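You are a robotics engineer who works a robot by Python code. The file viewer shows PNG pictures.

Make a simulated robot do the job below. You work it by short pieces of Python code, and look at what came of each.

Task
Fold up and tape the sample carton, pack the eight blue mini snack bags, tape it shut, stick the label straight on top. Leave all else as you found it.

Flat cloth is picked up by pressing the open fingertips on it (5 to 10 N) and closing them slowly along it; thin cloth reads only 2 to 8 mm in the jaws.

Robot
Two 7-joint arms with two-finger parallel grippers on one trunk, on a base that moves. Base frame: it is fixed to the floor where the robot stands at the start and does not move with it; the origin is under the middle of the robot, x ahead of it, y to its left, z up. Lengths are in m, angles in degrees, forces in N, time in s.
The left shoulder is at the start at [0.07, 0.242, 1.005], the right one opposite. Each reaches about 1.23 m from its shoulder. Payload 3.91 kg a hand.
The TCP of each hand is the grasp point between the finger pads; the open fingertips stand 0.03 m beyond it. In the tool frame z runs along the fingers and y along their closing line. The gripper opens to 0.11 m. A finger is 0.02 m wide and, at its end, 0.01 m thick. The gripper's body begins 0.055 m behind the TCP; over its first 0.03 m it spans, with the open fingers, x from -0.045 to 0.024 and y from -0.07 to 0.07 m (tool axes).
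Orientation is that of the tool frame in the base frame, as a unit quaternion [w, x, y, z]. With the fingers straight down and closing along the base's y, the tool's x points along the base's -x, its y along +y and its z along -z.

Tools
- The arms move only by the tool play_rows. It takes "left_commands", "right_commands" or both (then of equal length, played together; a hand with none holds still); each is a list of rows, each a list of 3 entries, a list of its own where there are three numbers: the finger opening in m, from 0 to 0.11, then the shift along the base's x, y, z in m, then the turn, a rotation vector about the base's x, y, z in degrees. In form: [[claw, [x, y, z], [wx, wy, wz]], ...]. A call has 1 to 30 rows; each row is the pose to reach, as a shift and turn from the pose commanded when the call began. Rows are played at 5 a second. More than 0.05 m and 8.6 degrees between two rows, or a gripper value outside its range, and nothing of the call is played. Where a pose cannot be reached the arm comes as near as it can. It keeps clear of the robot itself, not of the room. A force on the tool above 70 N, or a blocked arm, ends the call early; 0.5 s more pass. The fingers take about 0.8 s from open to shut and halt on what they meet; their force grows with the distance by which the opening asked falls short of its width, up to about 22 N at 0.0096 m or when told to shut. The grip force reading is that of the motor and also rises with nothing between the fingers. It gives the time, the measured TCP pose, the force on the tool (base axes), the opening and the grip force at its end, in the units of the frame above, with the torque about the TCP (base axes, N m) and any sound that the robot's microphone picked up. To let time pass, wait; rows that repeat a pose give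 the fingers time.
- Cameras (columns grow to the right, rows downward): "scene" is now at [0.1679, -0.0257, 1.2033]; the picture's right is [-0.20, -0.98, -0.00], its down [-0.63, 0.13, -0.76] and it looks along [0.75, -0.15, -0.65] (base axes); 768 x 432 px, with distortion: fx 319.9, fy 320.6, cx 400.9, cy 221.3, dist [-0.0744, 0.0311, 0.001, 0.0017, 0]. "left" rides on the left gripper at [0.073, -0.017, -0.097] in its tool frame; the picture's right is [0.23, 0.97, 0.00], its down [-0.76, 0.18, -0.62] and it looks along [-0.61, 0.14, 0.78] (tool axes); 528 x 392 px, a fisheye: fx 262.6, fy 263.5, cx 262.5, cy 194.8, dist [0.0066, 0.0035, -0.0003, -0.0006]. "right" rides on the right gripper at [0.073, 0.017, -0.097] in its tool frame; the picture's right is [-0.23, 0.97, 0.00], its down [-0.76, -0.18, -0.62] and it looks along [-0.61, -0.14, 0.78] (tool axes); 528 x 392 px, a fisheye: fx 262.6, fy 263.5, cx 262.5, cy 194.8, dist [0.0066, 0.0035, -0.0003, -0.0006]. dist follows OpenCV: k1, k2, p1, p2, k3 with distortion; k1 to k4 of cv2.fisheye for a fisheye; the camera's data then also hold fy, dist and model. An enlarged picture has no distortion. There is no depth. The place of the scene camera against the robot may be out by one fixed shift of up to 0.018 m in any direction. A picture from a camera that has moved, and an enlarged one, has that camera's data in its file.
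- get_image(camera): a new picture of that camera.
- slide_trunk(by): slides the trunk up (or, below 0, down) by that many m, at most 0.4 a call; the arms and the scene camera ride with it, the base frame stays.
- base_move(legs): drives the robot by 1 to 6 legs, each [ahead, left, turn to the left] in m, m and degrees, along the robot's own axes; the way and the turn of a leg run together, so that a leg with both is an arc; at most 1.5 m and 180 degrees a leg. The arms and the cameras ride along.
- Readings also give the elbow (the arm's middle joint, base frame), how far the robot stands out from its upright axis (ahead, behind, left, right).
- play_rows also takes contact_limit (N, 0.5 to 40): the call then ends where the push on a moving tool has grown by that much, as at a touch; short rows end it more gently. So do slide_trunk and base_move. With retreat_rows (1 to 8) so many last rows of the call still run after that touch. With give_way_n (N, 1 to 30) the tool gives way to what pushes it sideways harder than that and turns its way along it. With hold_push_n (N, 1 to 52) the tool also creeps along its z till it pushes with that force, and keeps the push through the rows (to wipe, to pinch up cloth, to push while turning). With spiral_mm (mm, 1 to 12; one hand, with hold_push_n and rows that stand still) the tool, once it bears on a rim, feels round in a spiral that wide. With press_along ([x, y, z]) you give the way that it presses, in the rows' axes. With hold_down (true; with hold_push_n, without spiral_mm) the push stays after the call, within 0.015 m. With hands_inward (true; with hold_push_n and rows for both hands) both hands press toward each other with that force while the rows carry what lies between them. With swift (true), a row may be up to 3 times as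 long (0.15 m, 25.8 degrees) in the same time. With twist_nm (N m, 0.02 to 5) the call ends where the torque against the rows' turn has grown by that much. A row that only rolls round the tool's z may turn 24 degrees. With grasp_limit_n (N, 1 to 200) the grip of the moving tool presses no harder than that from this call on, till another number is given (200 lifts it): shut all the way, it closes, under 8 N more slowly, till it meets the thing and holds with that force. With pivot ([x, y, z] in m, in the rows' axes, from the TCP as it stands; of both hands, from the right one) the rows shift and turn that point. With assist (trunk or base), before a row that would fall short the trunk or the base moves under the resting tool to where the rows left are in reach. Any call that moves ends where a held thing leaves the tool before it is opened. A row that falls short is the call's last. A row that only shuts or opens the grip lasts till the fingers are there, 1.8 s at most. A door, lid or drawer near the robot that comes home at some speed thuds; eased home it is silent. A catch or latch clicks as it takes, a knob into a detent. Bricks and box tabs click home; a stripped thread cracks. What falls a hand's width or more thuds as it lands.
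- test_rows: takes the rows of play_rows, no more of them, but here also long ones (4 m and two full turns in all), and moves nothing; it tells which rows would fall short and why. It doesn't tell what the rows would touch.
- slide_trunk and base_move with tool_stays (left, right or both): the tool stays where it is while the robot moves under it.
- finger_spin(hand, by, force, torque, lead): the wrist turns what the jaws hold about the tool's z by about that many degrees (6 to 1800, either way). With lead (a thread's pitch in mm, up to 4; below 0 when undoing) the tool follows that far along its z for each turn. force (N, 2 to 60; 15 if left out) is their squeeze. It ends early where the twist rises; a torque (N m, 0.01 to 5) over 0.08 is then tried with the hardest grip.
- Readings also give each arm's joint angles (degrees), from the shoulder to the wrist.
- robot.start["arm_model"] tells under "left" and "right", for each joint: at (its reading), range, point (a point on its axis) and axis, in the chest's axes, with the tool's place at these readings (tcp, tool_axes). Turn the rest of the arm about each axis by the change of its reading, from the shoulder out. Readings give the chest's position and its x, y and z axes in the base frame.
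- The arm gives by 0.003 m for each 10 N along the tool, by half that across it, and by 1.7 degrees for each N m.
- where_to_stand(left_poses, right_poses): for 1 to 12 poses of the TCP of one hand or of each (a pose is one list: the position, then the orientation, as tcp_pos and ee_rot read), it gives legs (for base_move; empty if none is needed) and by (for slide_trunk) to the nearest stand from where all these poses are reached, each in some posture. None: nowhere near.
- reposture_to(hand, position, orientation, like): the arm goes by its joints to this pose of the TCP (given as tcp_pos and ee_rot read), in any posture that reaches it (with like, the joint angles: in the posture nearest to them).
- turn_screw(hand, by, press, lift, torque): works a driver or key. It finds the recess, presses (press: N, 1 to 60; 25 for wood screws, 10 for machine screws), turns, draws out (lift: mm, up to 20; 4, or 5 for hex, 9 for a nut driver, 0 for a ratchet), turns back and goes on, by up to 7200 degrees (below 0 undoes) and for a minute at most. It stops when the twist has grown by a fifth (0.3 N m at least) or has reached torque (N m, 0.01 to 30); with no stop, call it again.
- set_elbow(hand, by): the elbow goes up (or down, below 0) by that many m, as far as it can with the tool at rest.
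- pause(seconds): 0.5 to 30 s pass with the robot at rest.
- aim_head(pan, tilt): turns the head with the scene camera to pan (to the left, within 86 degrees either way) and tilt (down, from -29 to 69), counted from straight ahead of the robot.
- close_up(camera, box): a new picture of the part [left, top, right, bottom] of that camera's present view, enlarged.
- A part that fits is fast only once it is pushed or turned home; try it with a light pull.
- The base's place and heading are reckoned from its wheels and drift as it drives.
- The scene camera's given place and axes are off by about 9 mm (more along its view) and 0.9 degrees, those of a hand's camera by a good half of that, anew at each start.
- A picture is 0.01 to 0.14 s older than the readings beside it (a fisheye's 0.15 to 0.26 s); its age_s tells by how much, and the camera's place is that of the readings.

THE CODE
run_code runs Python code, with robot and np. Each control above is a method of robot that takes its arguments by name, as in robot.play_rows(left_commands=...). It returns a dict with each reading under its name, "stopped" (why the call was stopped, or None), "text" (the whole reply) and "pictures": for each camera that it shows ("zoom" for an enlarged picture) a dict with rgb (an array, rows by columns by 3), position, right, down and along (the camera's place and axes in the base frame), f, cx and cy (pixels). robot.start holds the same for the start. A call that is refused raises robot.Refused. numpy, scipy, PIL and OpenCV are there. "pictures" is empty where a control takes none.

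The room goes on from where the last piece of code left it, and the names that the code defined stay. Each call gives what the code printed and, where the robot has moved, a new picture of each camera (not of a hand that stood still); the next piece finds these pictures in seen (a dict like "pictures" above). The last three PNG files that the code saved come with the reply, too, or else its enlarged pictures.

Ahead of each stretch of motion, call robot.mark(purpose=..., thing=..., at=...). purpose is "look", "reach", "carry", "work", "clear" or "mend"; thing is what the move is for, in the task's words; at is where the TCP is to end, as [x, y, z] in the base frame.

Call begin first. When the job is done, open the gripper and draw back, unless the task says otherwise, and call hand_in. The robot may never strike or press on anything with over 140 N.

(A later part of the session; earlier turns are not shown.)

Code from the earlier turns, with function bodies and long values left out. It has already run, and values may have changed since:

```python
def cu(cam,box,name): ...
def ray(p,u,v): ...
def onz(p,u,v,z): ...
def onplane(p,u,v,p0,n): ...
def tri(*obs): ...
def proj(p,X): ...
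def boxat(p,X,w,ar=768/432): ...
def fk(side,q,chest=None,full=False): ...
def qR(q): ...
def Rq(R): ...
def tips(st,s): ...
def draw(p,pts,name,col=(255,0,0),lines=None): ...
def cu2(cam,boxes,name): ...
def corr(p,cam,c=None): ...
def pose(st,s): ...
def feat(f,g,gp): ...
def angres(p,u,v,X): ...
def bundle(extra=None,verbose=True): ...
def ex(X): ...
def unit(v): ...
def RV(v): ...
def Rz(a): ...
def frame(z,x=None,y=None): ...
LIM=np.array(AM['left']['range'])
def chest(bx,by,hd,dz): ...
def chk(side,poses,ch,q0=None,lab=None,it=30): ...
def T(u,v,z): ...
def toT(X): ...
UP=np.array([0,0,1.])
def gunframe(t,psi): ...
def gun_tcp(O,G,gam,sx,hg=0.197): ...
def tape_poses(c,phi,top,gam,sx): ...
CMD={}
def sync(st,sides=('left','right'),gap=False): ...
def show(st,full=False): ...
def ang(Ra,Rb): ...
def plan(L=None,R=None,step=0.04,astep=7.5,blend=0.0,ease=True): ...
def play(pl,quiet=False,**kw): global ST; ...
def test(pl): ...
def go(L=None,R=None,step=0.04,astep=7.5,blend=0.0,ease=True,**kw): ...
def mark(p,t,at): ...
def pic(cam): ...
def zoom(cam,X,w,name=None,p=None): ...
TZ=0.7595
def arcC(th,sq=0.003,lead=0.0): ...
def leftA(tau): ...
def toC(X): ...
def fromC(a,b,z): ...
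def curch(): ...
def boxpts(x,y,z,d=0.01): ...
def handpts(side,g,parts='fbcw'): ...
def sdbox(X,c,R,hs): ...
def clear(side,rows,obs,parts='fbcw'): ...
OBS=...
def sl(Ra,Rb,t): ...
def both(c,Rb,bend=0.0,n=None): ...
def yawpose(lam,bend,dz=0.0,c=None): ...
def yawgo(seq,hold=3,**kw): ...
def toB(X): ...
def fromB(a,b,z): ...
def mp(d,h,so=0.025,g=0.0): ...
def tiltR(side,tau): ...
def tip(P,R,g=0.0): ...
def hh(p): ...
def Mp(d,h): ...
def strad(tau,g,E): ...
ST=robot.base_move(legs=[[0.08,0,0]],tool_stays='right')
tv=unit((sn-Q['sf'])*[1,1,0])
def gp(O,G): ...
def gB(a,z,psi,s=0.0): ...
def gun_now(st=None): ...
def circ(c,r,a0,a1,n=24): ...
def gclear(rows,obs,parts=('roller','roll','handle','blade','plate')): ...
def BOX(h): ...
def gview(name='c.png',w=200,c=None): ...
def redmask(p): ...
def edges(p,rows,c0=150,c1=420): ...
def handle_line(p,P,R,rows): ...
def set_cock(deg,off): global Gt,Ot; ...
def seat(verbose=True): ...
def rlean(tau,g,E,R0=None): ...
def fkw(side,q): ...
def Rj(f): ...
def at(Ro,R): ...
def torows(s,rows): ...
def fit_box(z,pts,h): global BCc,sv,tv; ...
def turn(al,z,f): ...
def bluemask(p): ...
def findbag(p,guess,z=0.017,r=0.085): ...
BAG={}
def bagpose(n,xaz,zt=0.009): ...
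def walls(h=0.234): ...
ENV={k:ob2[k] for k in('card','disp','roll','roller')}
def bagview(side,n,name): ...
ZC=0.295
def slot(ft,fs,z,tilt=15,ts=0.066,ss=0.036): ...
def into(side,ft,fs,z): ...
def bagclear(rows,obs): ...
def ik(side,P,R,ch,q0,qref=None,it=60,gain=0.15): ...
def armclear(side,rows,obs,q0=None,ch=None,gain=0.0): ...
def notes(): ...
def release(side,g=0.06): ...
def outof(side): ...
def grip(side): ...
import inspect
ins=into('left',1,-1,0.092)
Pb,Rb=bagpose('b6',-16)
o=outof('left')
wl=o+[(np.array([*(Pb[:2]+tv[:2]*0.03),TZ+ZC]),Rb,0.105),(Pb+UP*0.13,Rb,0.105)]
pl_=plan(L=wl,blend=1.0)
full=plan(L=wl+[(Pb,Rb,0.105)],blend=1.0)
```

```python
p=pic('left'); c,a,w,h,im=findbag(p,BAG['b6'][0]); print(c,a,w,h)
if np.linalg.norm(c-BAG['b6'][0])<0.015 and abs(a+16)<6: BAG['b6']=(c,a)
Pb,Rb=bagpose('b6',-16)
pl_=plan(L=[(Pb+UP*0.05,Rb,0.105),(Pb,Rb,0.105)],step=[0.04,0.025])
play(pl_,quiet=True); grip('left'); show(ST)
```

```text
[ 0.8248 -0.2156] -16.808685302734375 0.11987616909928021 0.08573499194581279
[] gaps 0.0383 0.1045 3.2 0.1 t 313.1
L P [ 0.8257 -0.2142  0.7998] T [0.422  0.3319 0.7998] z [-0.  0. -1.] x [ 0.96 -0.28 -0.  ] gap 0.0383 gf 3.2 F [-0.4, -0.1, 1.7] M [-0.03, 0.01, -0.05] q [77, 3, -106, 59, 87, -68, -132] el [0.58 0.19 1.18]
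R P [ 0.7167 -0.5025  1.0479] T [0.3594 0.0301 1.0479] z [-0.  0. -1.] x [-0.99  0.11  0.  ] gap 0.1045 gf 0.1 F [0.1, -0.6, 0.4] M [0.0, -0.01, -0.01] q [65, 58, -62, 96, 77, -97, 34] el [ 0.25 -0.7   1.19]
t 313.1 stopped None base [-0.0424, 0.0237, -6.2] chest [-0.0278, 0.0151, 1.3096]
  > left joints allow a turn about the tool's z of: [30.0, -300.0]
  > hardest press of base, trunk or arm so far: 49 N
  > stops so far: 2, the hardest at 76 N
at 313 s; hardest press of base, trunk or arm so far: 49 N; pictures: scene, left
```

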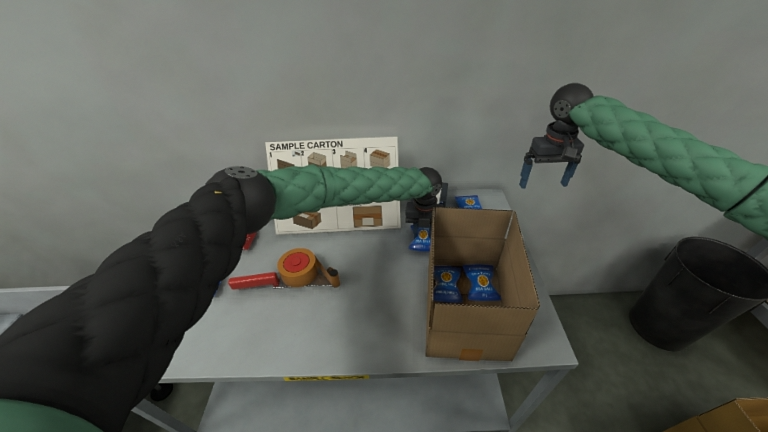

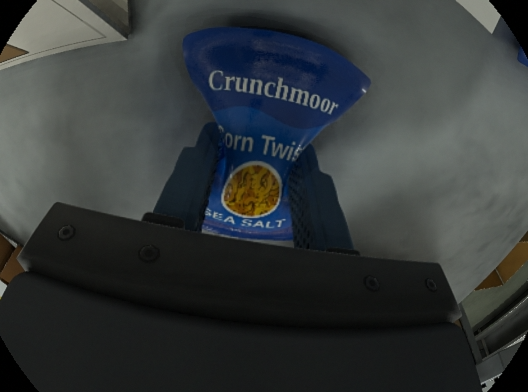

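```python
for z in (0.075,0.085):
    ins=into('left',1,1,z)
    wl=[(Pb+UP*0.15,),(np.array([*(Pb[:2]+tv[:2]*0.02),TZ+ZC]),)]+ins
    pl_=plan(L=wl,blend=0.8)
    print(z,len(pl_['left']))
    armclear('left',pl_['left'],walls()); bagclear(pl_['left'],walls()); clear('left',pl_['left'],walls())
```

```text
0.075 21
left forearm {'wl': 0.022, 'wr': 0.041, 'wn': 0.031, 'wf': 0.041} q end [  85.    2. -117.  100.   79.  -79.  -89.] elbow [0.59 0.18 1.24] margin [76. 25. 30. 36. 70. 35. 39.] err 0.000
bag {'wl': 0.009, 'wr': 0.064, 'wn': 0.012, 'wf': 0.017}
left {'wl': (0.0086, 20), 'wr': (0.0343, 18), 'wn': (0.029, 20), 'wf': (0.031, 8)}
0.085 21
left forearm {'wl': 0.03, 'wr': 0.045, 'wn': 0.035, 'wf': 0.041} q end [  85.    2. -117.  101.   80.  -79.  -89.] elbow [0.59 0.18 1.25] margin [76. 25. 30. 36. 70. 35. 39.] err 0.000
bag {'wl': 0.009, 'wr': 0.064, 'wn': 0.012, 'wf': 0.017}
left {'wl': (0.0086, 20), 'wr': (0.0339, 18), 'wn': (0.029, 20), 'wf': (0.0311, 8)}
at 313 s; hardest press of base, trunk or arm so far: 49 N; pictures: none, as the robot has not moved
```

```python
ins=into('left',1,1,0.075)
wl=[(Pb+UP*0.15,),(np.array([*(Pb[:2]+tv[:2]*0.02),TZ+ZC]),)]+ins
pl_=plan(L=wl,blend=0.8)
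mark('carry','blue mini snack bag',ins[-1][0])
play(pl_); notes()
```

```text
L P [ 0.5026 -0.2066  0.8347] T [0.1017 0.2889 0.8347] z [ 0.08  0.24 -0.97] x [ 0.96 -0.29  0.  ] gap 0.0315 gf 2.7 F [-0.8, -0.5, -0.5] M [0.02, -0.02, -0.05] q [85, 3, -117, 102, 79, -79, -87] el [0.59 0.19 1.25]
R P [ 0.7166 -0.5024  1.048 ] T [0.3593 0.0302 1.048 ] z [-0.  0. -1.] x [-0.99  0.11  0.  ] gap 0.1045 gf 0.1 F [-0.2, -0.6, -0.3] M [-0.01, -0.03, 0.0] q [65, 57, -62, 96, 77, -97, 34] el [ 0.25 -0.7   1.19]
t 318.1 stopped None base [-0.0424, 0.0237, -6.2] chest [-0.0262, 0.0144, 1.3096]
  > left joints allow a turn about the tool's z of: [80.0, -280.0]
  > hardest press of base, trunk or arm so far: 49 N
  > stops so far: 2, the hardest at 76 N
[] gaps 0.0315 0.1045 2.7 0.1 t 318.1
at 318 s; hardest press of base, trunk or arm so far: 49 N; pictures: scene, left
```

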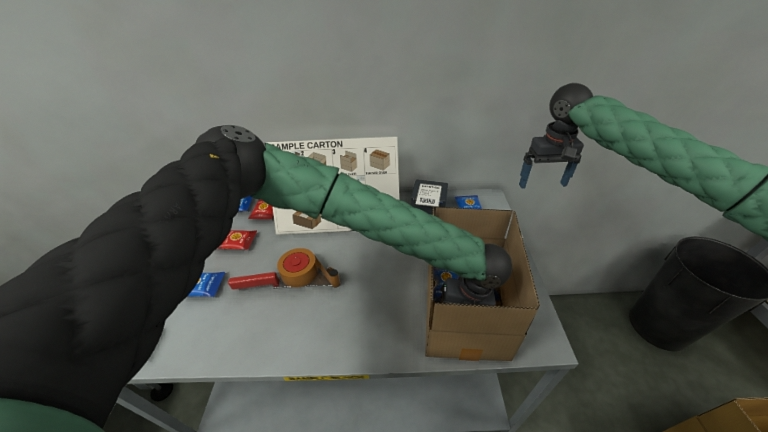

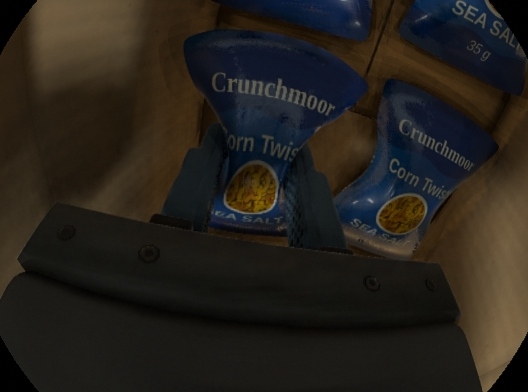

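```python
mark('clear','blue mini snack bag',CMD['left'][0])
release('left')
Pb,Rb=bagpose('b2',80)
o=outof('left')
P1=o[-1][0]
mid=(P1+Pb)/2; mid[2]=TZ+ZC-0.01
wl=o+[(P1+(Pb-P1)*[.3,.3,0],sl(o[-1][1],Rb,0.3),0.09),(Pb+UP*0.13,Rb,0.105)]
pl_=plan(L=wl,blend=1.0)
print(len(pl_['left']))
full=plan(L=wl+[(Pb,Rb,0.105)],blend=1.0)
clear('left',full['left'],{**walls(),**ENV}); armclear('left',full['left'],{**walls(),**ENV})
```

```text
[] gaps 0.0597 0.1045 0.0 0.1 t 318.9
26
left {'wl': (0.0113, 0), 'wr': (0.0321, 1), 'wn': (0.0294, 0), 'wf': (0.1046, 2), 'card': (0.2091, 29), 'disp': (0.3185, 0), 'roll': (0.1257, 21), 'roller': (0.153, 18), 'handle': (0.0728, 29)}
left forearm {'wl': 0.038, 'wr': 0.048, 'wn': 0.04, 'wf': 0.163, 'card': 0.294, 'disp': 0.41, 'roll': 0.239, 'roller': 0.317, 'handle': 0.162} q end [  81.   61. -113.   87.   87.  -59.  -65.] elbow [0.4  0.67 1.25] margin [74. 26. 31. 25. 74. 36. 82.] err 0.000
at 319 s; hardest press of base, trunk or arm so far: 49 N; pictures: scene, left
```

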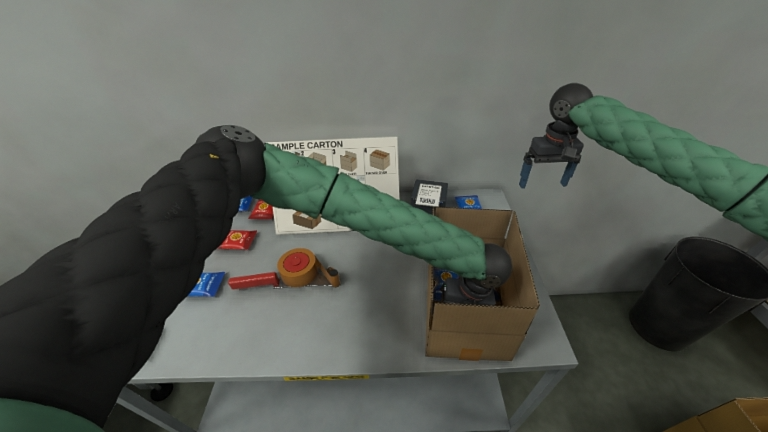

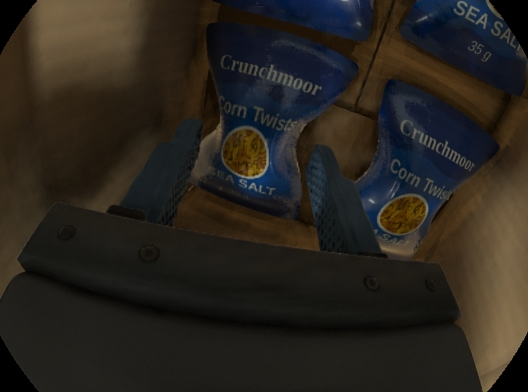

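```python
mark('reach','blue mini snack bag',Pb)
play(pl_); notes()
p=pic('left'); c,a,w,h,im=findbag(p,BAG['b2'][0]); print(c,a,w,h)
bagview('left','b2','v.png')
```

```text
L P [0.7692 0.4668 0.9289] T [0.2596 0.9957 0.9289] z [-0.    0.01 -1.  ] x [0.16 0.99 0.01] gap 0.1045 gf 0.1 F [0.2, 0.9, -0.9] M [0.02, 0.02, 0.02] q [91, 66, -111, 95, 88, -70, -64] el [0.36 0.71 1.3 ]
R P [ 0.7172 -0.5001  1.0486] T [0.3595 0.0325 1.0486] z [-0. -0. -1.] x [-0.99  0.11  0.  ] gap 0.1045 gf 0.0 F [-1.3, -0.3, 0.6] M [-0.01, 0.0, 0.0] q [66, 58, -63, 95, 77, -97, 34] el [ 0.25 -0.7   1.19]
t 325.7 stopped None base [-0.0424, 0.0237, -6.2] chest [-0.0267, 0.0218, 1.3088]
  > left joints allow a turn about the tool's z of: [100.0, -230.0]
  > hardest press of base, trunk or arm so far: 49 N
  > stops so far: 2, the hardest at 76 N
[] gaps 0.1045 0.1045 0.1 0.0 t 325.7
[0.7716 0.4648] 80.35195922851562 0.12079424423907832 0.08618618789749502
at 326 s; hardest press of base, trunk or arm so far: 49 N; pictures: scene, left, v.png
```

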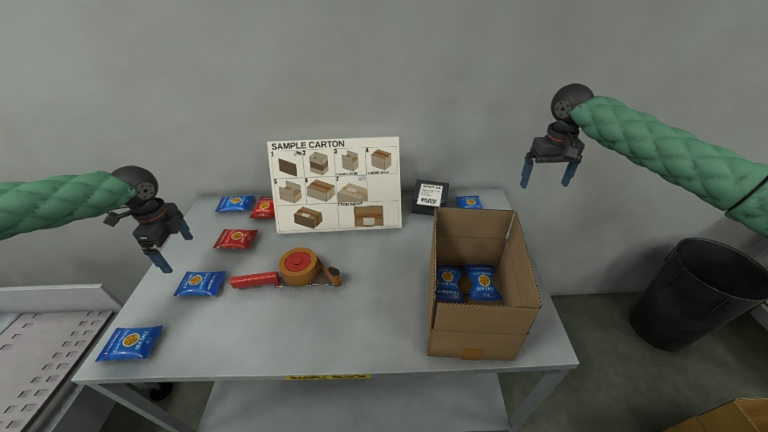

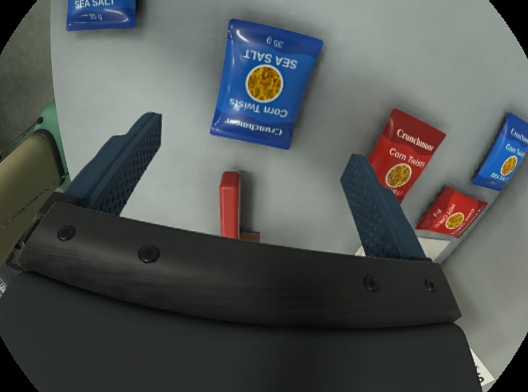

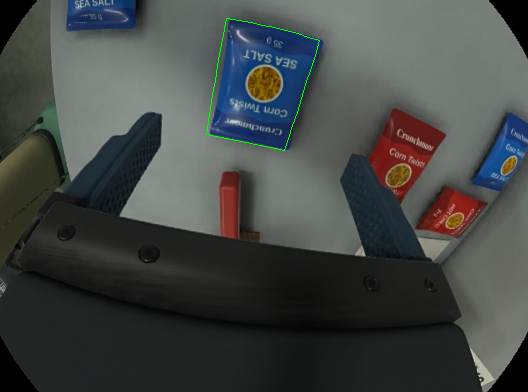

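```python
BAG['b2']=(c,a)
Pb,Rb=bagpose('b2',80)
play(plan(L=[(Pb+UP*0.05,Rb,0.105),(Pb,Rb,0.105)],step=[0.04,0.025]),quiet=True); grip('left')
def carry(Pb,Rb,ins,lift=0.07):
    P1,R1=ins[0][:2]
    a0=np.degrees(np.arctan2(Rb[1,0],Rb[0,0])); 
    return [(Pb+UP*lift,),(np.r_[(Pb+(P1-Pb)*0.4)[:2],TZ+0.23],sl(Rb,R1,0.4)),(np.r_[(Pb+(P1-Pb)*0.7)[:2],TZ+ZC],sl(Rb,R1,0.75))]+ins
for z in (0.11,0.12):
    ins=into('left',-1,-1,z)
    pl_=plan(L=carry(Pb,Rb,ins),blend=1.0); print(z,len(pl_['left']))
    armclear('left',pl_['left'],walls()); bagclear(pl_['left'],{**walls(),**ENV}); clear('left',pl_['left'],walls())
```

```text
[] gaps 0.0387 0.1045 3.1 0.1 t 332.8
0.11 28
left forearm {'wl': 0.033, 'wr': 0.079, 'wn': 0.137, 'wf': 0.048} q end [  78.    5. -104.   86.   84.  -60.   71.] elbow [0.59 0.21 1.19] margin [75. 28. 33. 35. 71. 36. 97.] err 0.000
bag {'wl': 0.021, 'wr': 0.009, 'wn': 0.12, 'wf': 0.012, 'card': 0.195, 'disp': 0.216, 'roll': 0.071, 'roller': 0.114, 'handle': 0.032}
left {'wl': (0.0325, 18), 'wr': (0.0086, 27), 'wn': (0.1049, 25), 'wf': (0.029, 27)}
0.12 28
left forearm {'wl': 0.042, 'wr': 0.084, 'wn': 0.142, 'wf': 0.055} q end [  79.    5. -104.   86.   84.  -61.   72.] elbow [0.59 0.21 1.2 ] margin [75. 28. 33. 35. 71. 36. 97.] err 0.000
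bag {'wl': 0.021, 'wr': 0.009, 'wn': 0.12, 'wf': 0.012, 'card': 0.195, 'disp': 0.217, 'roll': 0.071, 'roller': 0.114, 'handle': 0.032}
left {'wl': (0.0312, 20), 'wr': (0.0086, 27), 'wn': (0.1055, 26), 'wf': (0.029, 27)}
at 333 s; hardest press of base, trunk or arm so far: 49 N; pictures: scene, left
```

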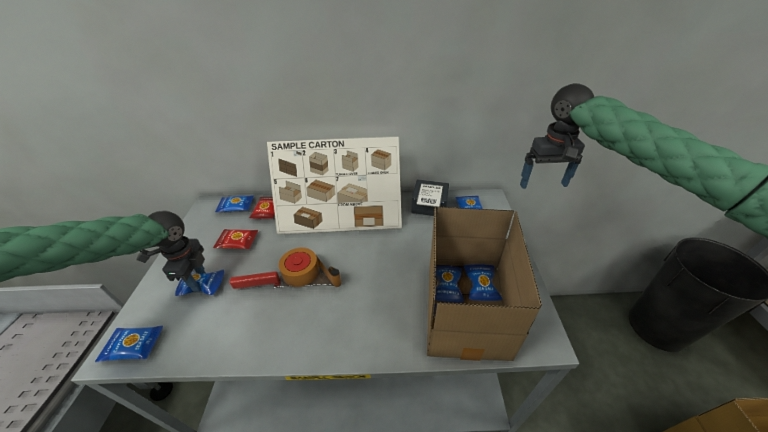

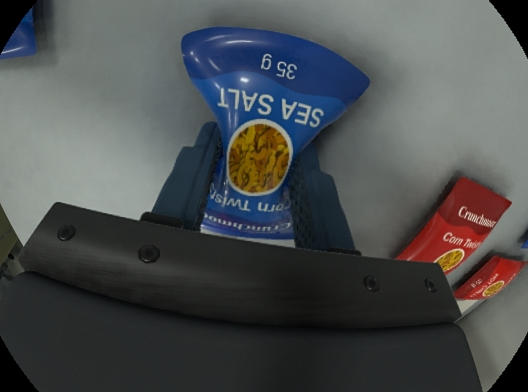

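```python
ins=into('left',-1,-1,0.105)
pl_=plan(L=carry(Pb,Rb,ins),blend=1.0)
mark('carry','blue mini snack bag',ins[-1][0])
play(pl_); notes()
```

```text
L P [ 0.6074 -0.3157  0.8657] T [0.2222 0.1975 0.8657] z [-0.08 -0.24 -0.97] x [-0.96  0.29  0.  ] gap 0.0323 gf 2.3 F [0.2, 0.1, -0.9] M [0.03, -0.01, 0.01] q [79, 6, -104, 88, 83, -60, 72] el [0.59 0.22 1.2 ]
R P [ 0.7167 -0.503   1.0488] T [0.3595 0.0296 1.0488] z [-0.  0. -1.] x [-0.99  0.11  0.  ] gap 0.1045 gf 0.0 F [0.2, -0.7, 0.2] M [0.02, 0.0, 0.0] q [65, 57, -62, 96, 77, -97, 34] el [ 0.25 -0.7   1.19]
t 340.6 stopped None base [-0.0424, 0.0237, -6.2] chest [-0.0264, 0.0156, 1.309]
  > left joints allow a turn about the tool's z of: [240.0, -100.0]
  > hardest press of base, trunk or arm so far: 49 N
  > stops so far: 2, the hardest at 76 N
[] gaps 0.0323 0.1045 2.3 0.0 t 340.6
at 341 s; hardest press of base, trunk or arm so far: 49 N; pictures: scene, left
```

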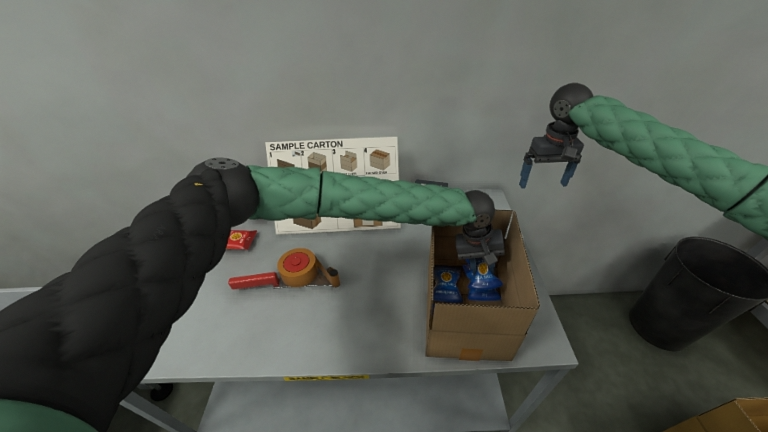

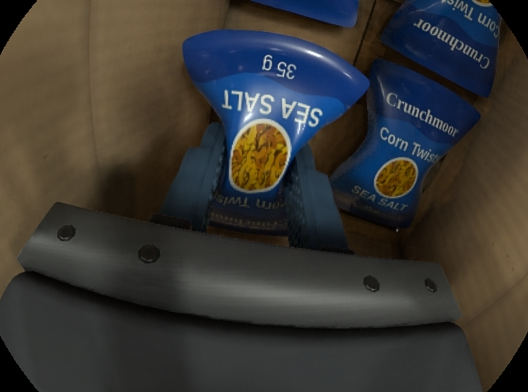

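```python
mark('clear','blue mini snack bag',CMD['left'][0])
release('left')
Pb,Rb=bagpose('b4',82)
o=outof('left'); P1=o[-1][0]
wl=o+[(P1+(Pb-P1)*[.3,.3,0],sl(o[-1][1],Rb,0.3),0.09),(Pb+UP*0.13,Rb,0.105)]
pl_=plan(L=wl,blend=1.0)
print(len(pl_['left']))
full=plan(L=wl+[(Pb,Rb,0.105)],blend=1.0)
clear('left',full['left'],{**walls(),**ENV}); armclear('left',full['left'],{**walls(),**ENV})
```

```text
[] gaps 0.0604 0.1045 0.1 0.1 t 341.3
29
left {'wl': (0.031, 6), 'wr': (0.0125, 0), 'wn': (0.1043, 1), 'wf': (0.0296, 0), 'card': (0.281, 0), 'disp': (0.2416, 0), 'roll': (0.1596, 18), 'roller': (0.1823, 15), 'handle': (0.1509, 22)}
left forearm {'wl': 0.047, 'wr': 0.087, 'wn': 0.146, 'wf': 0.058, 'card': 0.348, 'disp': 0.314, 'roll': 0.306, 'roller': 0.286, 'handle': 0.269} q end [  86.   80. -122.  101.   81.  -55.  -67.] elbow [0.24 0.76 1.28] margin [74. 29. 25. 21. 71. 36. 96.] err 0.000
at 342 s; hardest press of base, trunk or arm so far: 49 N; pictures: scene, left
```

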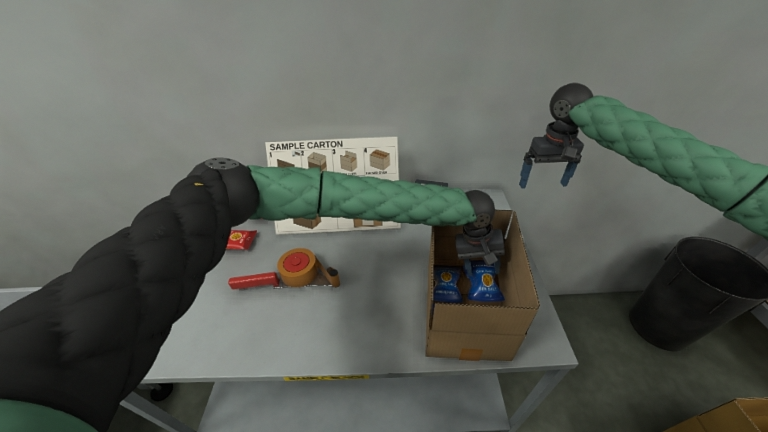

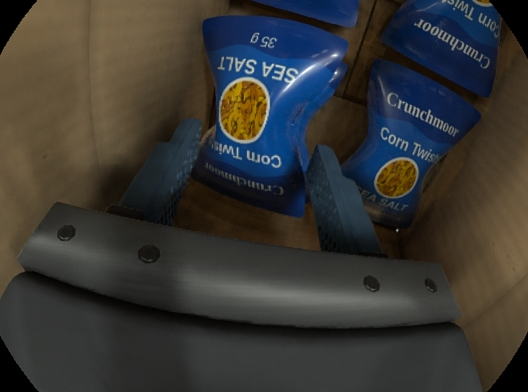

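```python
mark('reach','blue mini snack bag',Pb)
play(pl_); notes()
p=pic('left'); c,a,w,h,im=findbag(p,BAG['b4'][0]); print(c,a,w,h)
```

```text
L P [0.6079 0.5943 0.9297] T [0.0804 1.0964 0.9297] z [-0.  0. -1.] x [0.12 0.99 0.  ] gap 0.1051 gf 0.0 F [0.2, 0.8, -0.4] M [0.0, -0.03, -0.01] q [87, 88, -108, 109, 82, -70, -68] el [0.17 0.78 1.3 ]
R P [ 0.7179 -0.5001  1.0485] T [0.3602 0.0327 1.0485] z [-0. -0. -1.] x [-0.99  0.11  0.  ] gap 0.1045 gf 0.0 F [0.0, -0.8, -0.8] M [-0.01, -0.03, 0.02] q [64, 57, -62, 95, 77, -97, 34] el [ 0.25 -0.69  1.19]
t 349.2 stopped None base [-0.0424, 0.0237, -6.2] chest [-0.0294, 0.0223, 1.3162]
  > left joints allow a turn about the tool's z of: [100.0, -240.0]
  > hardest press of base, trunk or arm so far: 49 N
  > stops so far: 2, the hardest at 76 N
[] gaps 0.1051 0.1045 0.0 0.0 t 349.2
[0.61   0.5955] 82.3666763305664 0.11951229429005342 0.08512925129799362
at 349 s; hardest press of base, trunk or arm so far: 49 N; pictures: scene, left
```

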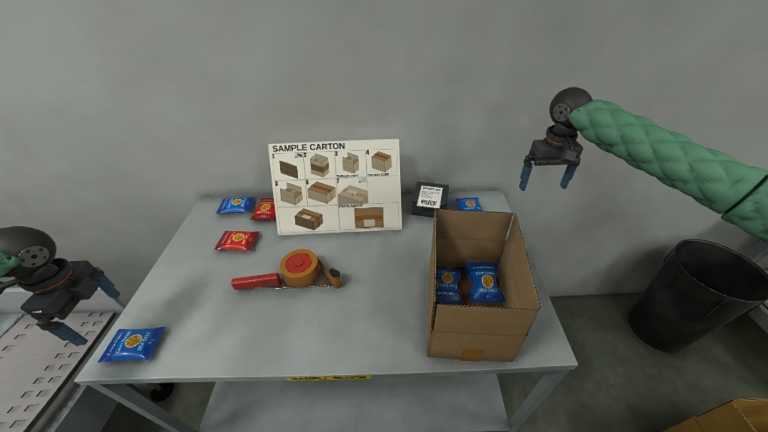

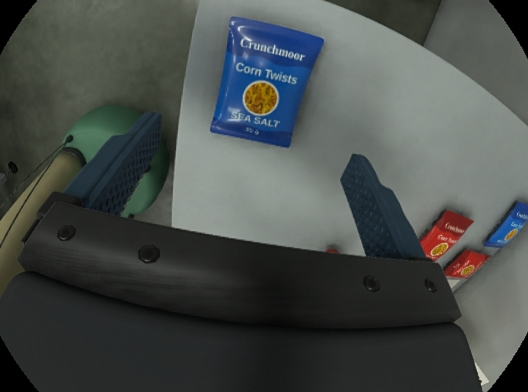

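```python
BAG['b4']=(c,a)
Pb,Rb=bagpose('b4',82)
play(plan(L=[(Pb+UP*0.05,Rb,0.105),(Pb,Rb,0.105)],step=[0.04,0.025]),quiet=True); grip('left')
ins=into('left',-1,1,0.102)
pl_=plan(L=carry(Pb,Rb,ins),blend=1.0); print(len(pl_['left']))
armclear('left',pl_['left'],walls()); bagclear(pl_['left'],{**walls(),**ENV}); clear('left',pl_['left'],walls())
```

```text
[] gaps 0.0377 0.1045 3.3 0.1 t 356.4
31
left forearm {'wl': 0.039, 'wr': 0.052, 'wn': 0.137, 'wf': 0.043} q end [  81.    1. -110.   83.   79.  -84.   75.] elbow [0.58 0.17 1.22] margin [80. 24. 33. 22. 76. 31. 96.] err 0.000
bag {'wl': 0.009, 'wr': 0.065, 'wn': 0.091, 'wf': 0.012, 'card': 0.211, 'disp': 0.204, 'roll': 0.119, 'roller': 0.152, 'handle': 0.106}
left {'wl': (0.0086, 30), 'wr': (0.0354, 28), 'wn': (0.1047, 28), 'wf': (0.029, 30)}
at 356 s; hardest press of base, trunk or arm so far: 49 N; pictures: scene, left
```

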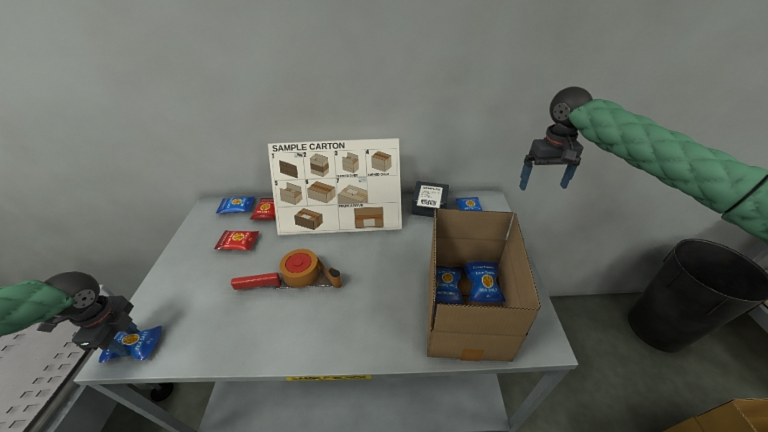

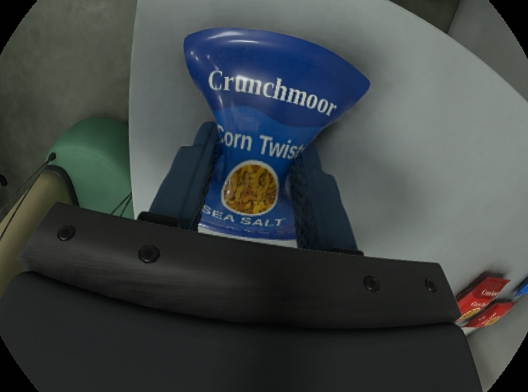

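```python
pl_=plan(L=carry(Pb,Rb,ins),blend=1.0,step=0.042)
print(len(pl_['left']))
mark('carry','blue mini snack bag',ins[-1][0])
play(pl_); notes()
```

```text
29
L P [ 0.6316 -0.2468  0.8627] T [0.2354 0.2693 0.8627] z [ 0.07  0.25 -0.97] x [-0.96  0.29  0.  ] gap 0.0323 gf 2.0 F [-0.2, 0.4, 0.5] M [0.01, 0.02, 0.02] q [82, 2, -109, 86, 79, -85, 76] el [0.59 0.18 1.23]
R P [ 0.7177 -0.5022  1.0481] T [0.3604 0.0305 1.0481] z [-0.  0. -1.] x [-0.99  0.11  0.  ] gap 0.1045 gf 0.0 F [0.2, 0.2, -0.1] M [0.01, -0.04, 0.0] q [65, 57, -62, 96, 77, -97, 34] el [ 0.25 -0.69  1.19]
t 363.3 stopped None base [-0.0424, 0.0237, -6.2] chest [-0.0272, 0.0153, 1.3146]
  > left joints allow a turn about the tool's z of: [240.0, -100.0]
  > hardest press of base, trunk or arm so far: 49 N
  > stops so far: 2, the hardest at 76 N
[] gaps 0.0323 0.1045 2.0 0.0 t 363.3
at 364 s; hardest press of base, trunk or arm so far: 49 N; pictures: scene, left
```

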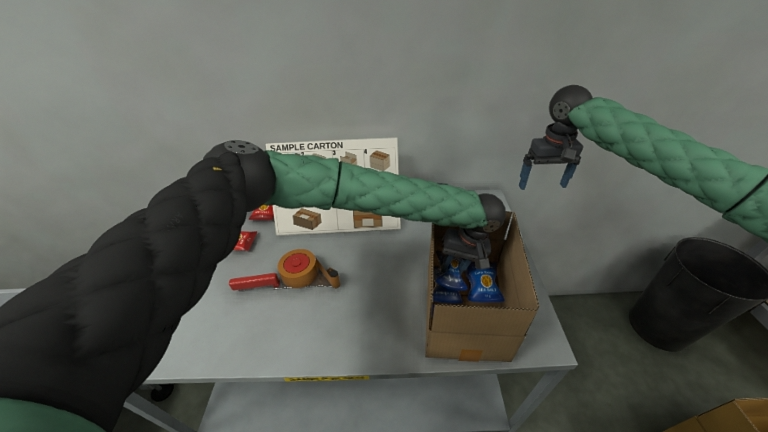

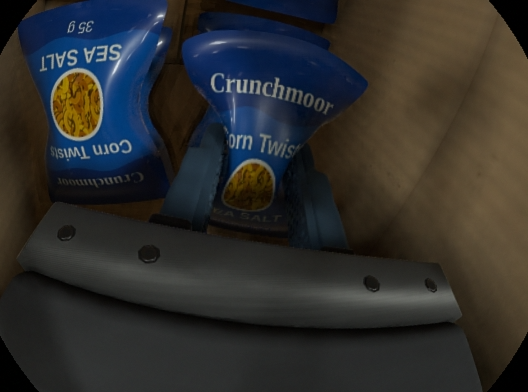

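```python
mark('clear','blue mini snack bag',CMD['left'][0])
release('left')
print(curch())
print(ST['text'])
print(BAG)
zoom('scene',np.array([1.1,0.40,TZ+0.02]),0.35,'z1.png')
```

```text
[] gaps 0.0603 0.1045 0.1 0.1 t 364.9
(array([-0.0273,  0.0152,  1.3146]), array([[ 0.9938,  0.111 ,  0.0098],
       [-0.1109,  0.9938, -0.0057],
       [-0.0104,  0.0046,  0.9999]]))
t: 364.9
left_tcp_pos: [0.6302, -0.2452, 0.8628]
left_ee_rot: [0.016, 0.144, 0.981, 0.131]
left_wrist_force: [0.3, -0.8, -0.2]
left_mean force: [-0.19, -0.17, -0.04]
left_wrist_torque: [-0.07, -0.01, -0.01]
left_finger_gap: 0.0603
left_gripper_force: 0.1
left_joint angles: [82.1, 2.2, -109.1, 85.4, 79.2, -84.6, 76.4]
left_elbow: [0.5871, 0.1815, 1.228]
right_tcp_pos: [0.7176, -0.5023, 1.0481]
right_ee_rot: [-0.002, 0.057, 0.998, 0.0]
right_wrist_force: [-0.3, 0.5, 0.2]
right_mean force: [-0.13, -0.11, -0.1]
right_wrist_torque: [0.01, -0.02, -0.01]
right_finger_gap: 0.1045
right_gripper_force: 0.1
right_joint angles: [64.7, 57.3, -62.1, 95.6, 76.8, -97.0, 34.2]
right_elbow: [0.2458, -0.6936, 1.1937]
left joints allow a turn about the tool's z of: [240.0, -100.0]
trunk travel left (down, up): [-0.762, 0.178]
robot x, y, heading: [-0.0424, 0.0237, -6.2]
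stands out: [0.868, 0.27, 0.317, 0.78]
chest position: [-0.0273, 0.0152, 1.3146]
chest axes: [[0.9938, -0.1109, -0.0104], [0.111, 0.9938, 0.0046], [0.0098, -0.0057, 0.9999]]
head pan, tilt: [-5.0, 42.1]
hardest press of base, trunk or arm so far: 49 N
stops so far: 2, the hardest at 76 N
{'b1': (array([1.1302, 0.431 ]), 84.0), 'b2': (array([0.7716, 0.4648]), 80.35195922851562), 'b3': (array([0.6298, 0.4258]), -85.74115371704102), 'b4': (array([0.61  , 0.5955]), 82.3666763305664), 'b5': (array([0.569 , 0.1574]), 77.00537872314453), 'b6': (array([ 0.8248, -0.2156]), -16.808685302734375), 'b7': (array([ 0.94 , -0.414]), -6.6), 'b8': (array([ 0.8035, -0.402 ]), 79.6)}
at 366 s; hardest press of base, trunk or arm so far: 49 N; pictures: scene, left, z1.png
```

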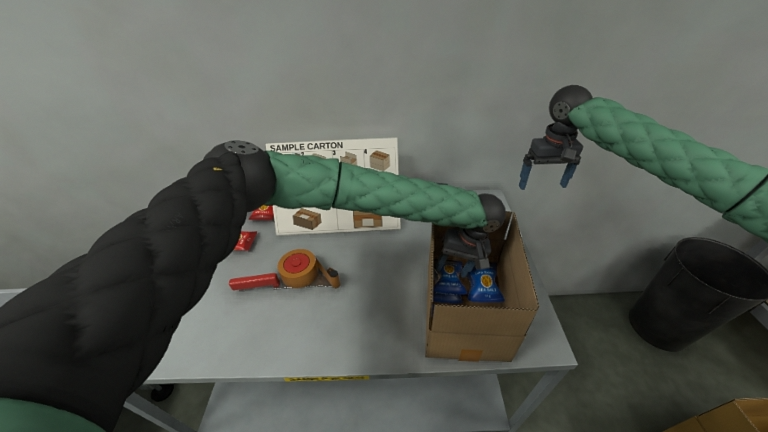

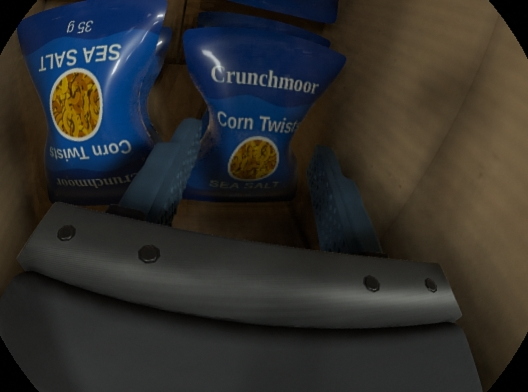

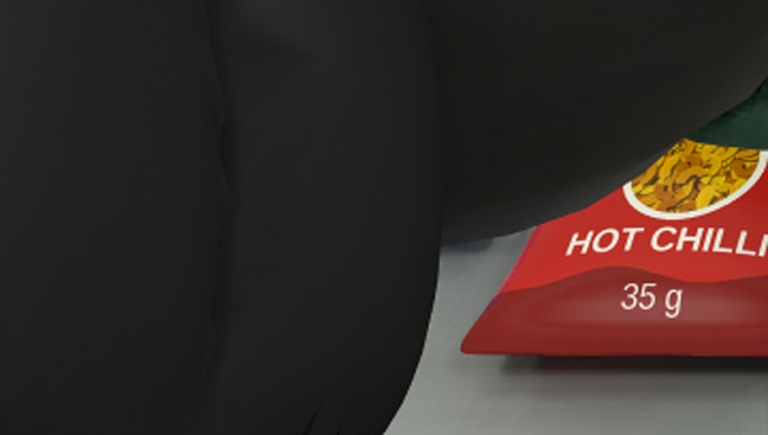

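```python
ch0=curch(); hd=np.radians(-6.2); fw=np.array([np.cos(hd),np.sin(hd),0])
for d in (0.0,0.06,0.1,0.13,0.16):
  for dz in (0,-0.1):
    ch=(ch0[0]+fw*d+UP*dz,ch0[1]); print('--- d',d,'dz',dz)
    Pb1,Rb1=bagpose('b1',84)
    rows=plan(L=[(Pb1+UP*0.2,Rb1,.105),(Pb1,Rb1,.105)])['left'][-8:]
    armclear('left',rows,{'card':ENV['card']},q0=[87,50,-108,60,82,-70,-68],ch=ch)
    Pb7,Rb7=bagpose('b7',-6.6)
    rows=plan(R=[(Pb7+UP*0.2,Rb7,.105),(Pb7,Rb7,.105)])['right'][-8:]
    armclear('right',rows,{k:walls()[k] for k in('wr','wf')},q0=[65,45,-62,70,77,-90,-130],ch=ch)
print(toB(Pb7), ST['right_joint angles'], LIM)
```

```text
--- d 0.0 dz 0
left forearm {'card': 0.118} q end [  72.   17.  -98.    3.  104.  -72. -104.] elbow [0.57 0.32 1.15] margin [87. 38. 48.  1. 60. 33. 68.] err 0.093
right forearm {'wr': 0.013, 'wf': 0.013} q end [  65.   22.  -71.   39.   68.  -78. -165.] elbow [ 0.46 -0.45  1.11] margin [97. 45. 76. 37. 93. 23.  4.] err 0.000
--- d 0.0 dz -0.1
left forearm {'card': 0.125} q end [ 79.  23. -99.  16. 102. -75. -97.] elbow [0.58 0.38 1.11] margin [80. 42. 48.  9. 62. 29. 75.] err 0.068
right forearm {'wr': 0.006, 'wf': 0.005} q end [  69.   27.  -70.   49.   69.  -85. -160.] elbow [ 0.45 -0.49  1.05] margin [92. 50. 77. 47. 91. 17.  5.] err 0.000
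--- d 0.06 dz 0
left forearm {'card': 0.118} q end [  71.   19.  -98.    6.  104.  -71. -104.] elbow [0.63 0.33 1.14] margin [84. 42. 46.  4. 60. 35. 68.] err 0.037
right forearm {'wr': 0.036, 'wf': 0.036} q end [  61.   31.  -71.   57.   67.  -80. -156.] elbow [ 0.46 -0.53  1.09] margin [100.  54.  76.  55.  92.  22.  11.] err 0.000
--- d 0.06 dz -0.1
left forearm {'card': 0.125} q end [ 78.  24. -99.  17. 100. -76. -98.] elbow [0.63 0.38 1.11] margin [78. 46. 46. 12. 64. 30. 73.] err 0.013
right forearm {'wr': 0.037, 'wf': 0.037} q end [  65.   34.  -69.   64.   69.  -87. -153.] elbow [ 0.46 -0.56  1.03] margin [95. 57. 78. 62. 89. 15. 12.] err 0.000
--- d 0.1 dz 0
left forearm {'card': 0.122} q end [  72.   22.  -98.   12.  101.  -70. -100.] elbow [0.66 0.36 1.15] margin [83. 45. 45. 10. 63. 37. 72.] err 0.000
right forearm {'wr': 0.053, 'wf': 0.052} q end [  59.   35.  -71.   66.   67.  -80. -151.] elbow [ 0.47 -0.57  1.09] margin [102.  58.  76.  64.  91.  21.  15.] err 0.000
--- d 0.1 dz -0.1
left forearm {'card': 0.134} q end [  80.   33. -100.   35.   98.  -74.  -89.] elbow [0.65 0.46 1.12] margin [77. 56. 46. 33. 66. 31. 83.] err 0.000
right forearm {'wr': 0.055, 'wf': 0.055} q end [  63.   38.  -69.   73.   69.  -87. -149.] elbow [ 0.47 -0.59  1.03] margin [96. 61. 78. 63. 88. 15. 16.] err 0.000
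--- d 0.13 dz 0
left forearm {'card': 0.134} q end [  73.   33. -101.   35.   98.  -67.  -89.] elbow [0.67 0.45 1.18] margin [82. 56. 45. 33. 66. 37. 83.] err 0.000
right forearm {'wr': 0.064, 'wf': 0.064} q end [  58.   38.  -71.   72.   67.  -81. -148.] elbow [ 0.48 -0.59  1.08] margin [103.  61.  76.  59.  91.  21.  17.] err 0.000
--- d 0.13 dz -0.1
left forearm {'card': 0.137} q end [  80.   39. -101.   46.   97.  -72.  -83.] elbow [0.66 0.5  1.14] margin [76. 62. 46. 44. 67. 31. 89.] err 0.000
right forearm {'wr': 0.068, 'wf': 0.067} q end [  62.   41.  -69.   78.   69.  -87. -146.] elbow [ 0.48 -0.61  1.02] margin [97. 64. 78. 58. 87. 14. 18.] err 0.000
--- d 0.16 dz 0
left forearm {'card': 0.137} q end [  74.   39. -102.   46.   97.  -66.  -83.] elbow [0.68 0.5  1.19] margin [82. 62. 44. 44. 67. 38. 89.] err 0.000
right forearm {'wr': 0.076, 'wf': 0.075} q end [  56.   41.  -71.   78.   66.  -81. -145.] elbow [ 0.49 -0.61  1.08] margin [104.  64.  76.  54.  90.  21.  20.] err 0.000
--- d 0.16 dz -0.1
left forearm {'card': 0.138} q end [  81.   44. -102.   54.   96.  -71.  -79.] elbow [0.67 0.53 1.14] margin [76. 67. 45. 52. 68. 31. 93.] err 0.000
right forearm {'wr': 0.079, 'wf': 0.078} q end [  61.   44.  -69.   84.   69.  -88. -143.] elbow [ 0.49 -0.63  1.02] margin [99. 67. 78. 53. 87. 14. 21.] err 0.000
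[-0.4121 -0.0342  0.039 ] [64.7, 57.3, -62.1, 95.6, 76.8, -97.0, 34.2] [[ -66.  170.]
 [ -23.  147.]
 [-147.  147.]
 [   2.  144.]
 [-164.  164.]
 [-115.  115.]
 [-172.  172.]]
at 366 s; hardest press of base, trunk or arm so far: 49 N; pictures: none, as the robot has not moved
```

```python
D=0.12
Pb1,Rb1=bagpose('b1',84); Pb7,Rb7=bagpose('b7',-6.6)
o=outof('left'); P1,R1=o[-1][:2]
PL=Pb1-fw*D+UP*0.13; PR=Pb7-fw*D+UP*0.14
cr=CMD['right']
def azR(a): return frame(-UP,x=[np.cos(np.radians(a)),np.sin(np.radians(a)),0])
wl=o+[(np.array([0.72,0.05,TZ+ZC]),sl(R1,Rb1,0.4),0.09),(np.array([0.87,0.33,TZ+0.24]),sl(R1,Rb1,0.8),0.105),(PL,Rb1,0.105)]
wr=[(cr[0],azR(160),.105),(cr[0],azR(135),.105),(cr[0]+(PR-cr[0])*[.4,.3,0],azR(80),.105),(cr[0]+(PR-cr[0])*[.8,.75,0.4],azR(25),.105),(PR,Rb7,.105)]
pl_=plan(L=wl,R=wr,blend=1.0,astep=8.2); print(len(pl_['left']))
for s in('left','right'):
    clear(s,pl_[s],{**walls(),**ENV}); armclear(s,pl_[s],{**walls(),'card':ENV['card']})
print(hh(pl_)); test(pl_)
```

```text
28
left {'wl': (0.0124, 0), 'wr': (0.0328, 1), 'wn': (0.1043, 1), 'wf': (0.0295, 0), 'card': (0.12, 24), 'disp': (0.2491, 0), 'roll': (0.1621, 20), 'roller': (0.1838, 17), 'handle': (0.1725, 22)}
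left forearm {'wl': 0.056, 'wr': 0.064, 'wn': 0.147, 'wf': 0.056, 'card': 0.188} q end [ 81.  39. -98.  45.  95. -75. -84.] elbow [0.53 0.51 1.24] margin [80. 25. 39. 39. 69. 31. 88.] err 0.000
right {'wl': (0.1328, 27), 'wr': (0.0604, 15), 'wn': (0.2981, 0), 'wf': (0.0594, 15), 'card': (0.2151, 27), 'disp': (0.0961, 27), 'roll': (0.4693, 27), 'roller': (0.4181, 27), 'handle': (0.5844, 27)}
right forearm {'wl': 0.111, 'wr': -0.063, 'wn': -0.063, 'wf': 0.007, 'card': 0.284} q end [  40.    2.    7.   78.   -3. -115.  172.] elbow [ 0.38 -0.29  0.92] margin [106.  25.  85.  50.  88.   0.   0.] err 0.015
hand-hand 0.062 4
None
28 rows; right hand would fall short: row 24, 25, 26, 27, 28 (row 24: joint 6, 7 at its end (1 is at the shoulder); short by 0.006 m and 4.0 degrees; another posture of the arm reaches the last pose; with assist the robot looks for a place from which the rows are in reach)
at 366 s; hardest press of base, trunk or arm so far: 49 N; pictures: scene
```

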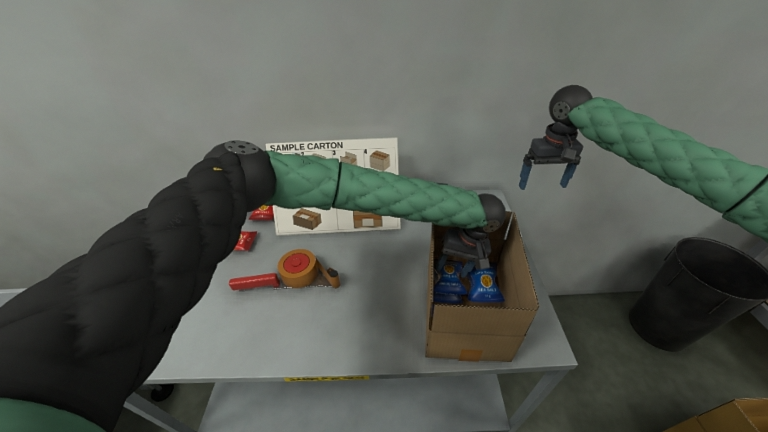

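```python
wr=[(cr[0],azR(186),.105),(cr[0],azR(211),.105),(cr[0]+(PR-cr[0])*[.4,.3,0],azR(266),.105),(cr[0]+(PR-cr[0])*[.8,.75,0.4],azR(321),.105),(PR,Rb7,.105)]
pl_=plan(L=wl,R=wr,blend=1.0,astep=8.2); print(len(pl_['left']))
for s in('right',):
    clear(s,pl_[s],{**walls(),**ENV}); armclear(s,pl_[s],{**walls(),'card':ENV['card']})
hh(pl_); test(pl_)
```

```text
28
right {'wl': (0.1328, 27), 'wr': (0.0572, 7), 'wn': (0.2986, 0), 'wf': (0.0566, 7), 'card': (0.2151, 27), 'disp': (0.0961, 27), 'roll': (0.4693, 27), 'roller': (0.4181, 27), 'handle': (0.5844, 27)}
right forearm {'wl': 0.208, 'wr': 0.109, 'wn': 0.242, 'wf': 0.109, 'card': 0.284} q end [  69.   42.  -76.   78.   75.  -86. -145.] elbow [ 0.37 -0.61  1.17] margin [99. 65. 71. 50. 87. 18. 27.] err 0.000
hand-hand 0.091 1
28 rows; every row is in reach
at 366 s; hardest press of base, trunk or arm so far: 49 N; pictures: scene
```

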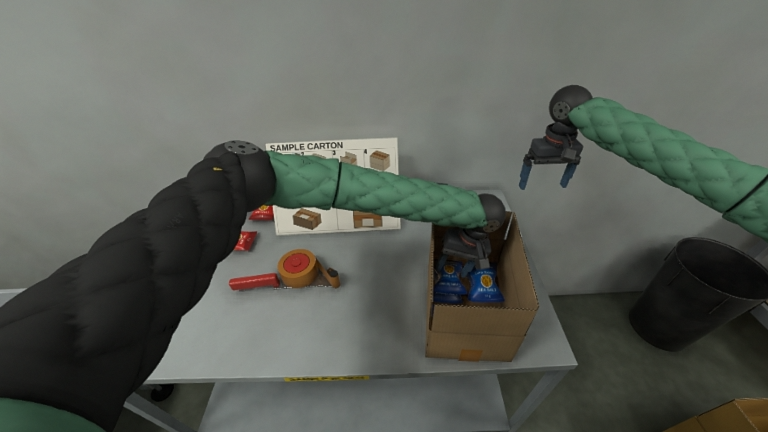

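```python
mark('reach','blue mini snack bags',Pb1)
play(pl_,quiet=True); notes()
if not ST['stopped']:
    ST=robot.base_move(legs=[[D,0,0]]); sync(ST); show(ST)
    for s,n in(('left','b1'),('right','b7')):
        p=pic(s); print(n,findbag(p,BAG[n][0])[:4]); bagview(s,n,'v%s.png'%s)
```

```text
[] gaps 0.1053 0.1045 0.1 0.0 t 372.3
L P [1.131  0.4328 0.9303] T [0.6223 1.0187 0.9303] z [ 0.  0. -1.] x [0.1 1.  0. ] gap 0.1053 gf 0.1 F [-0.4, 0.0, -0.7] M [0.0, 0.0, -0.02] q [81, 41, -96, 48, 92, -76, -81] el [0.64 0.52 1.25]
R P [ 0.94   -0.4137  0.9386] T [0.5661 0.1527 0.9386] z [-0.   -0.01 -1.  ] x [ 0.99 -0.11 -0.  ] gap 0.1045 gf 0.1 F [-0.6, 0.0, 0.1] M [-0.03, -0.01, 0.02] q [69, 43, -76, 80, 74, -87, -144] el [ 0.48 -0.62  1.17]
t 374.8 stopped None base [0.0809, 0.009, -6.4] chest [0.0937, 0.0069, 1.3173]
  > hardest press of base, trunk or arm so far: 49 N
  > stops so far: 2, the hardest at 76 N
b1 (array([1.1354, 0.4335]), 84.4006576538086, np.float64(0.11967082122342634), np.float64(0.08540794012175107))
b7 (array([ 0.9489, -0.4222]), -5.856010437011719, np.float64(0.12007862773492671), np.float64(0.08532127138837473))
at 375 s; hardest press of base, trunk or arm so far: 49 N; pictures: scene, right, left, vleft.png, vright.png
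```

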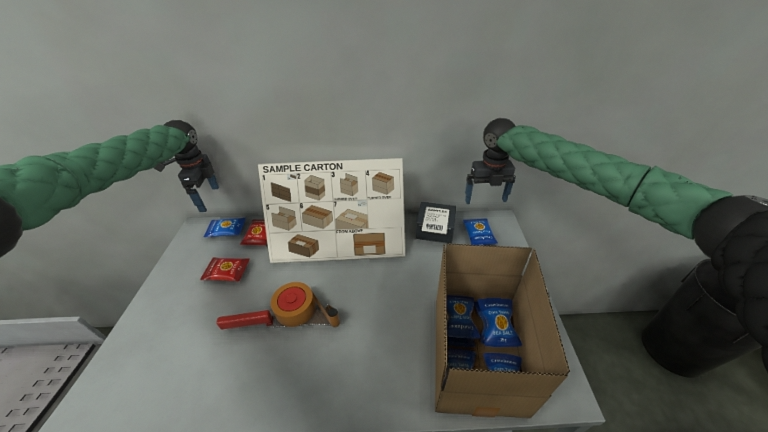

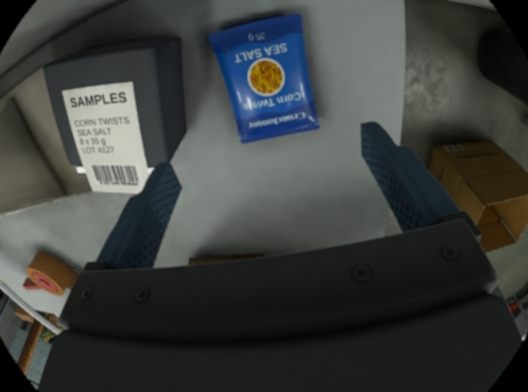

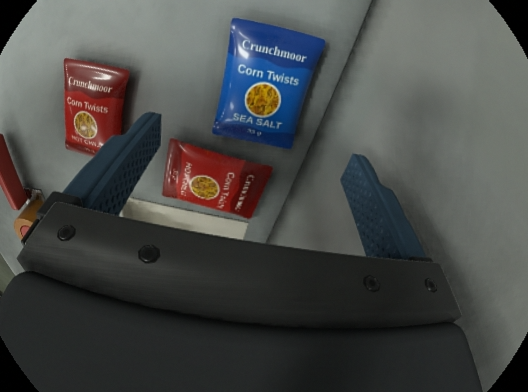

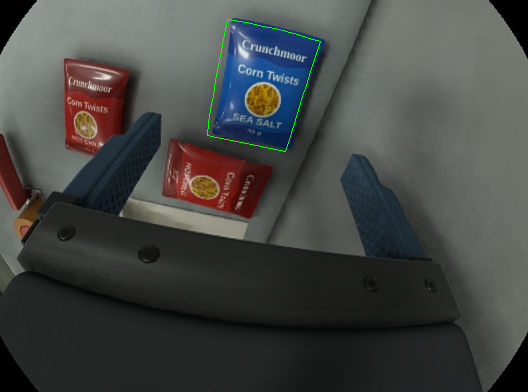

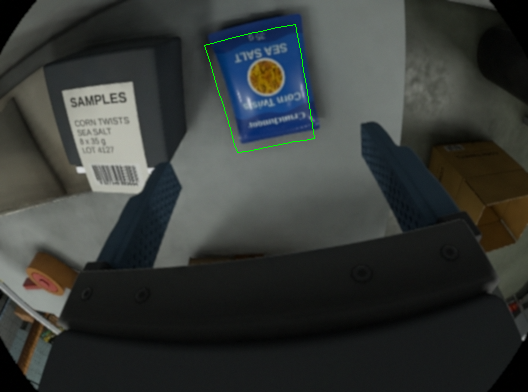

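```python
ps=pic('scene'); pL=pic('left'); pR=pic('right')
for uv in[(565,314),(640,314)]: print('floor/wall',toT(onz(ps,*uv,0.0)))
for uv in[(370,3),(272,238)]: print('edge',toT(onz(pL,*uv,TZ)))
print('b1',toT(np.r_[1.1354,0.4335,0]))
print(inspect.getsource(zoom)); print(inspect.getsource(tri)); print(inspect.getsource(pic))
zLr=zoom('right',np.array([0.96,-0.26,0.833]),0.2,'z1.png')
zLs=zoom('scene',np.array([0.96,-0.26,0.833]),0.2,'z2.png')
```

```text
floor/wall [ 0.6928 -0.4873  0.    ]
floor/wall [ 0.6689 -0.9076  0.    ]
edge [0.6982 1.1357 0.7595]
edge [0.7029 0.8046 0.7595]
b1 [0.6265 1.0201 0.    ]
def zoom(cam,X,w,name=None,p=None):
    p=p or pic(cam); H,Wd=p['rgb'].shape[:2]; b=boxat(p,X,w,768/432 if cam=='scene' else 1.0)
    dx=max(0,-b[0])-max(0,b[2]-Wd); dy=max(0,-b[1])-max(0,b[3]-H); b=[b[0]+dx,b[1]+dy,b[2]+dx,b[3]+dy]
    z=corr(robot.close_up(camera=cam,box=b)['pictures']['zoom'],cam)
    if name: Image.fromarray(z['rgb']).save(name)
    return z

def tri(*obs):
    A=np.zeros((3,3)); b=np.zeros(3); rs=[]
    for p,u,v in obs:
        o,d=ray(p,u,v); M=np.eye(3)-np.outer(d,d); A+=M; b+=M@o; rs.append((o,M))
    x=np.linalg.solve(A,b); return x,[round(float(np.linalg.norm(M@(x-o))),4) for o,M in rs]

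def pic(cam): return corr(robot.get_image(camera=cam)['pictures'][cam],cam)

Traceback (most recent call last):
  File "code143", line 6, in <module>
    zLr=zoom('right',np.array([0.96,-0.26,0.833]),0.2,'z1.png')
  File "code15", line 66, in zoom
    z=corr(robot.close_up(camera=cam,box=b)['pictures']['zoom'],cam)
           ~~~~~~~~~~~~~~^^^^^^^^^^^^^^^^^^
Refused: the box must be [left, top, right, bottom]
at 375 s; hardest press of base, trunk or arm so far: 49 N; pictures: none, as the robot has not moved
```

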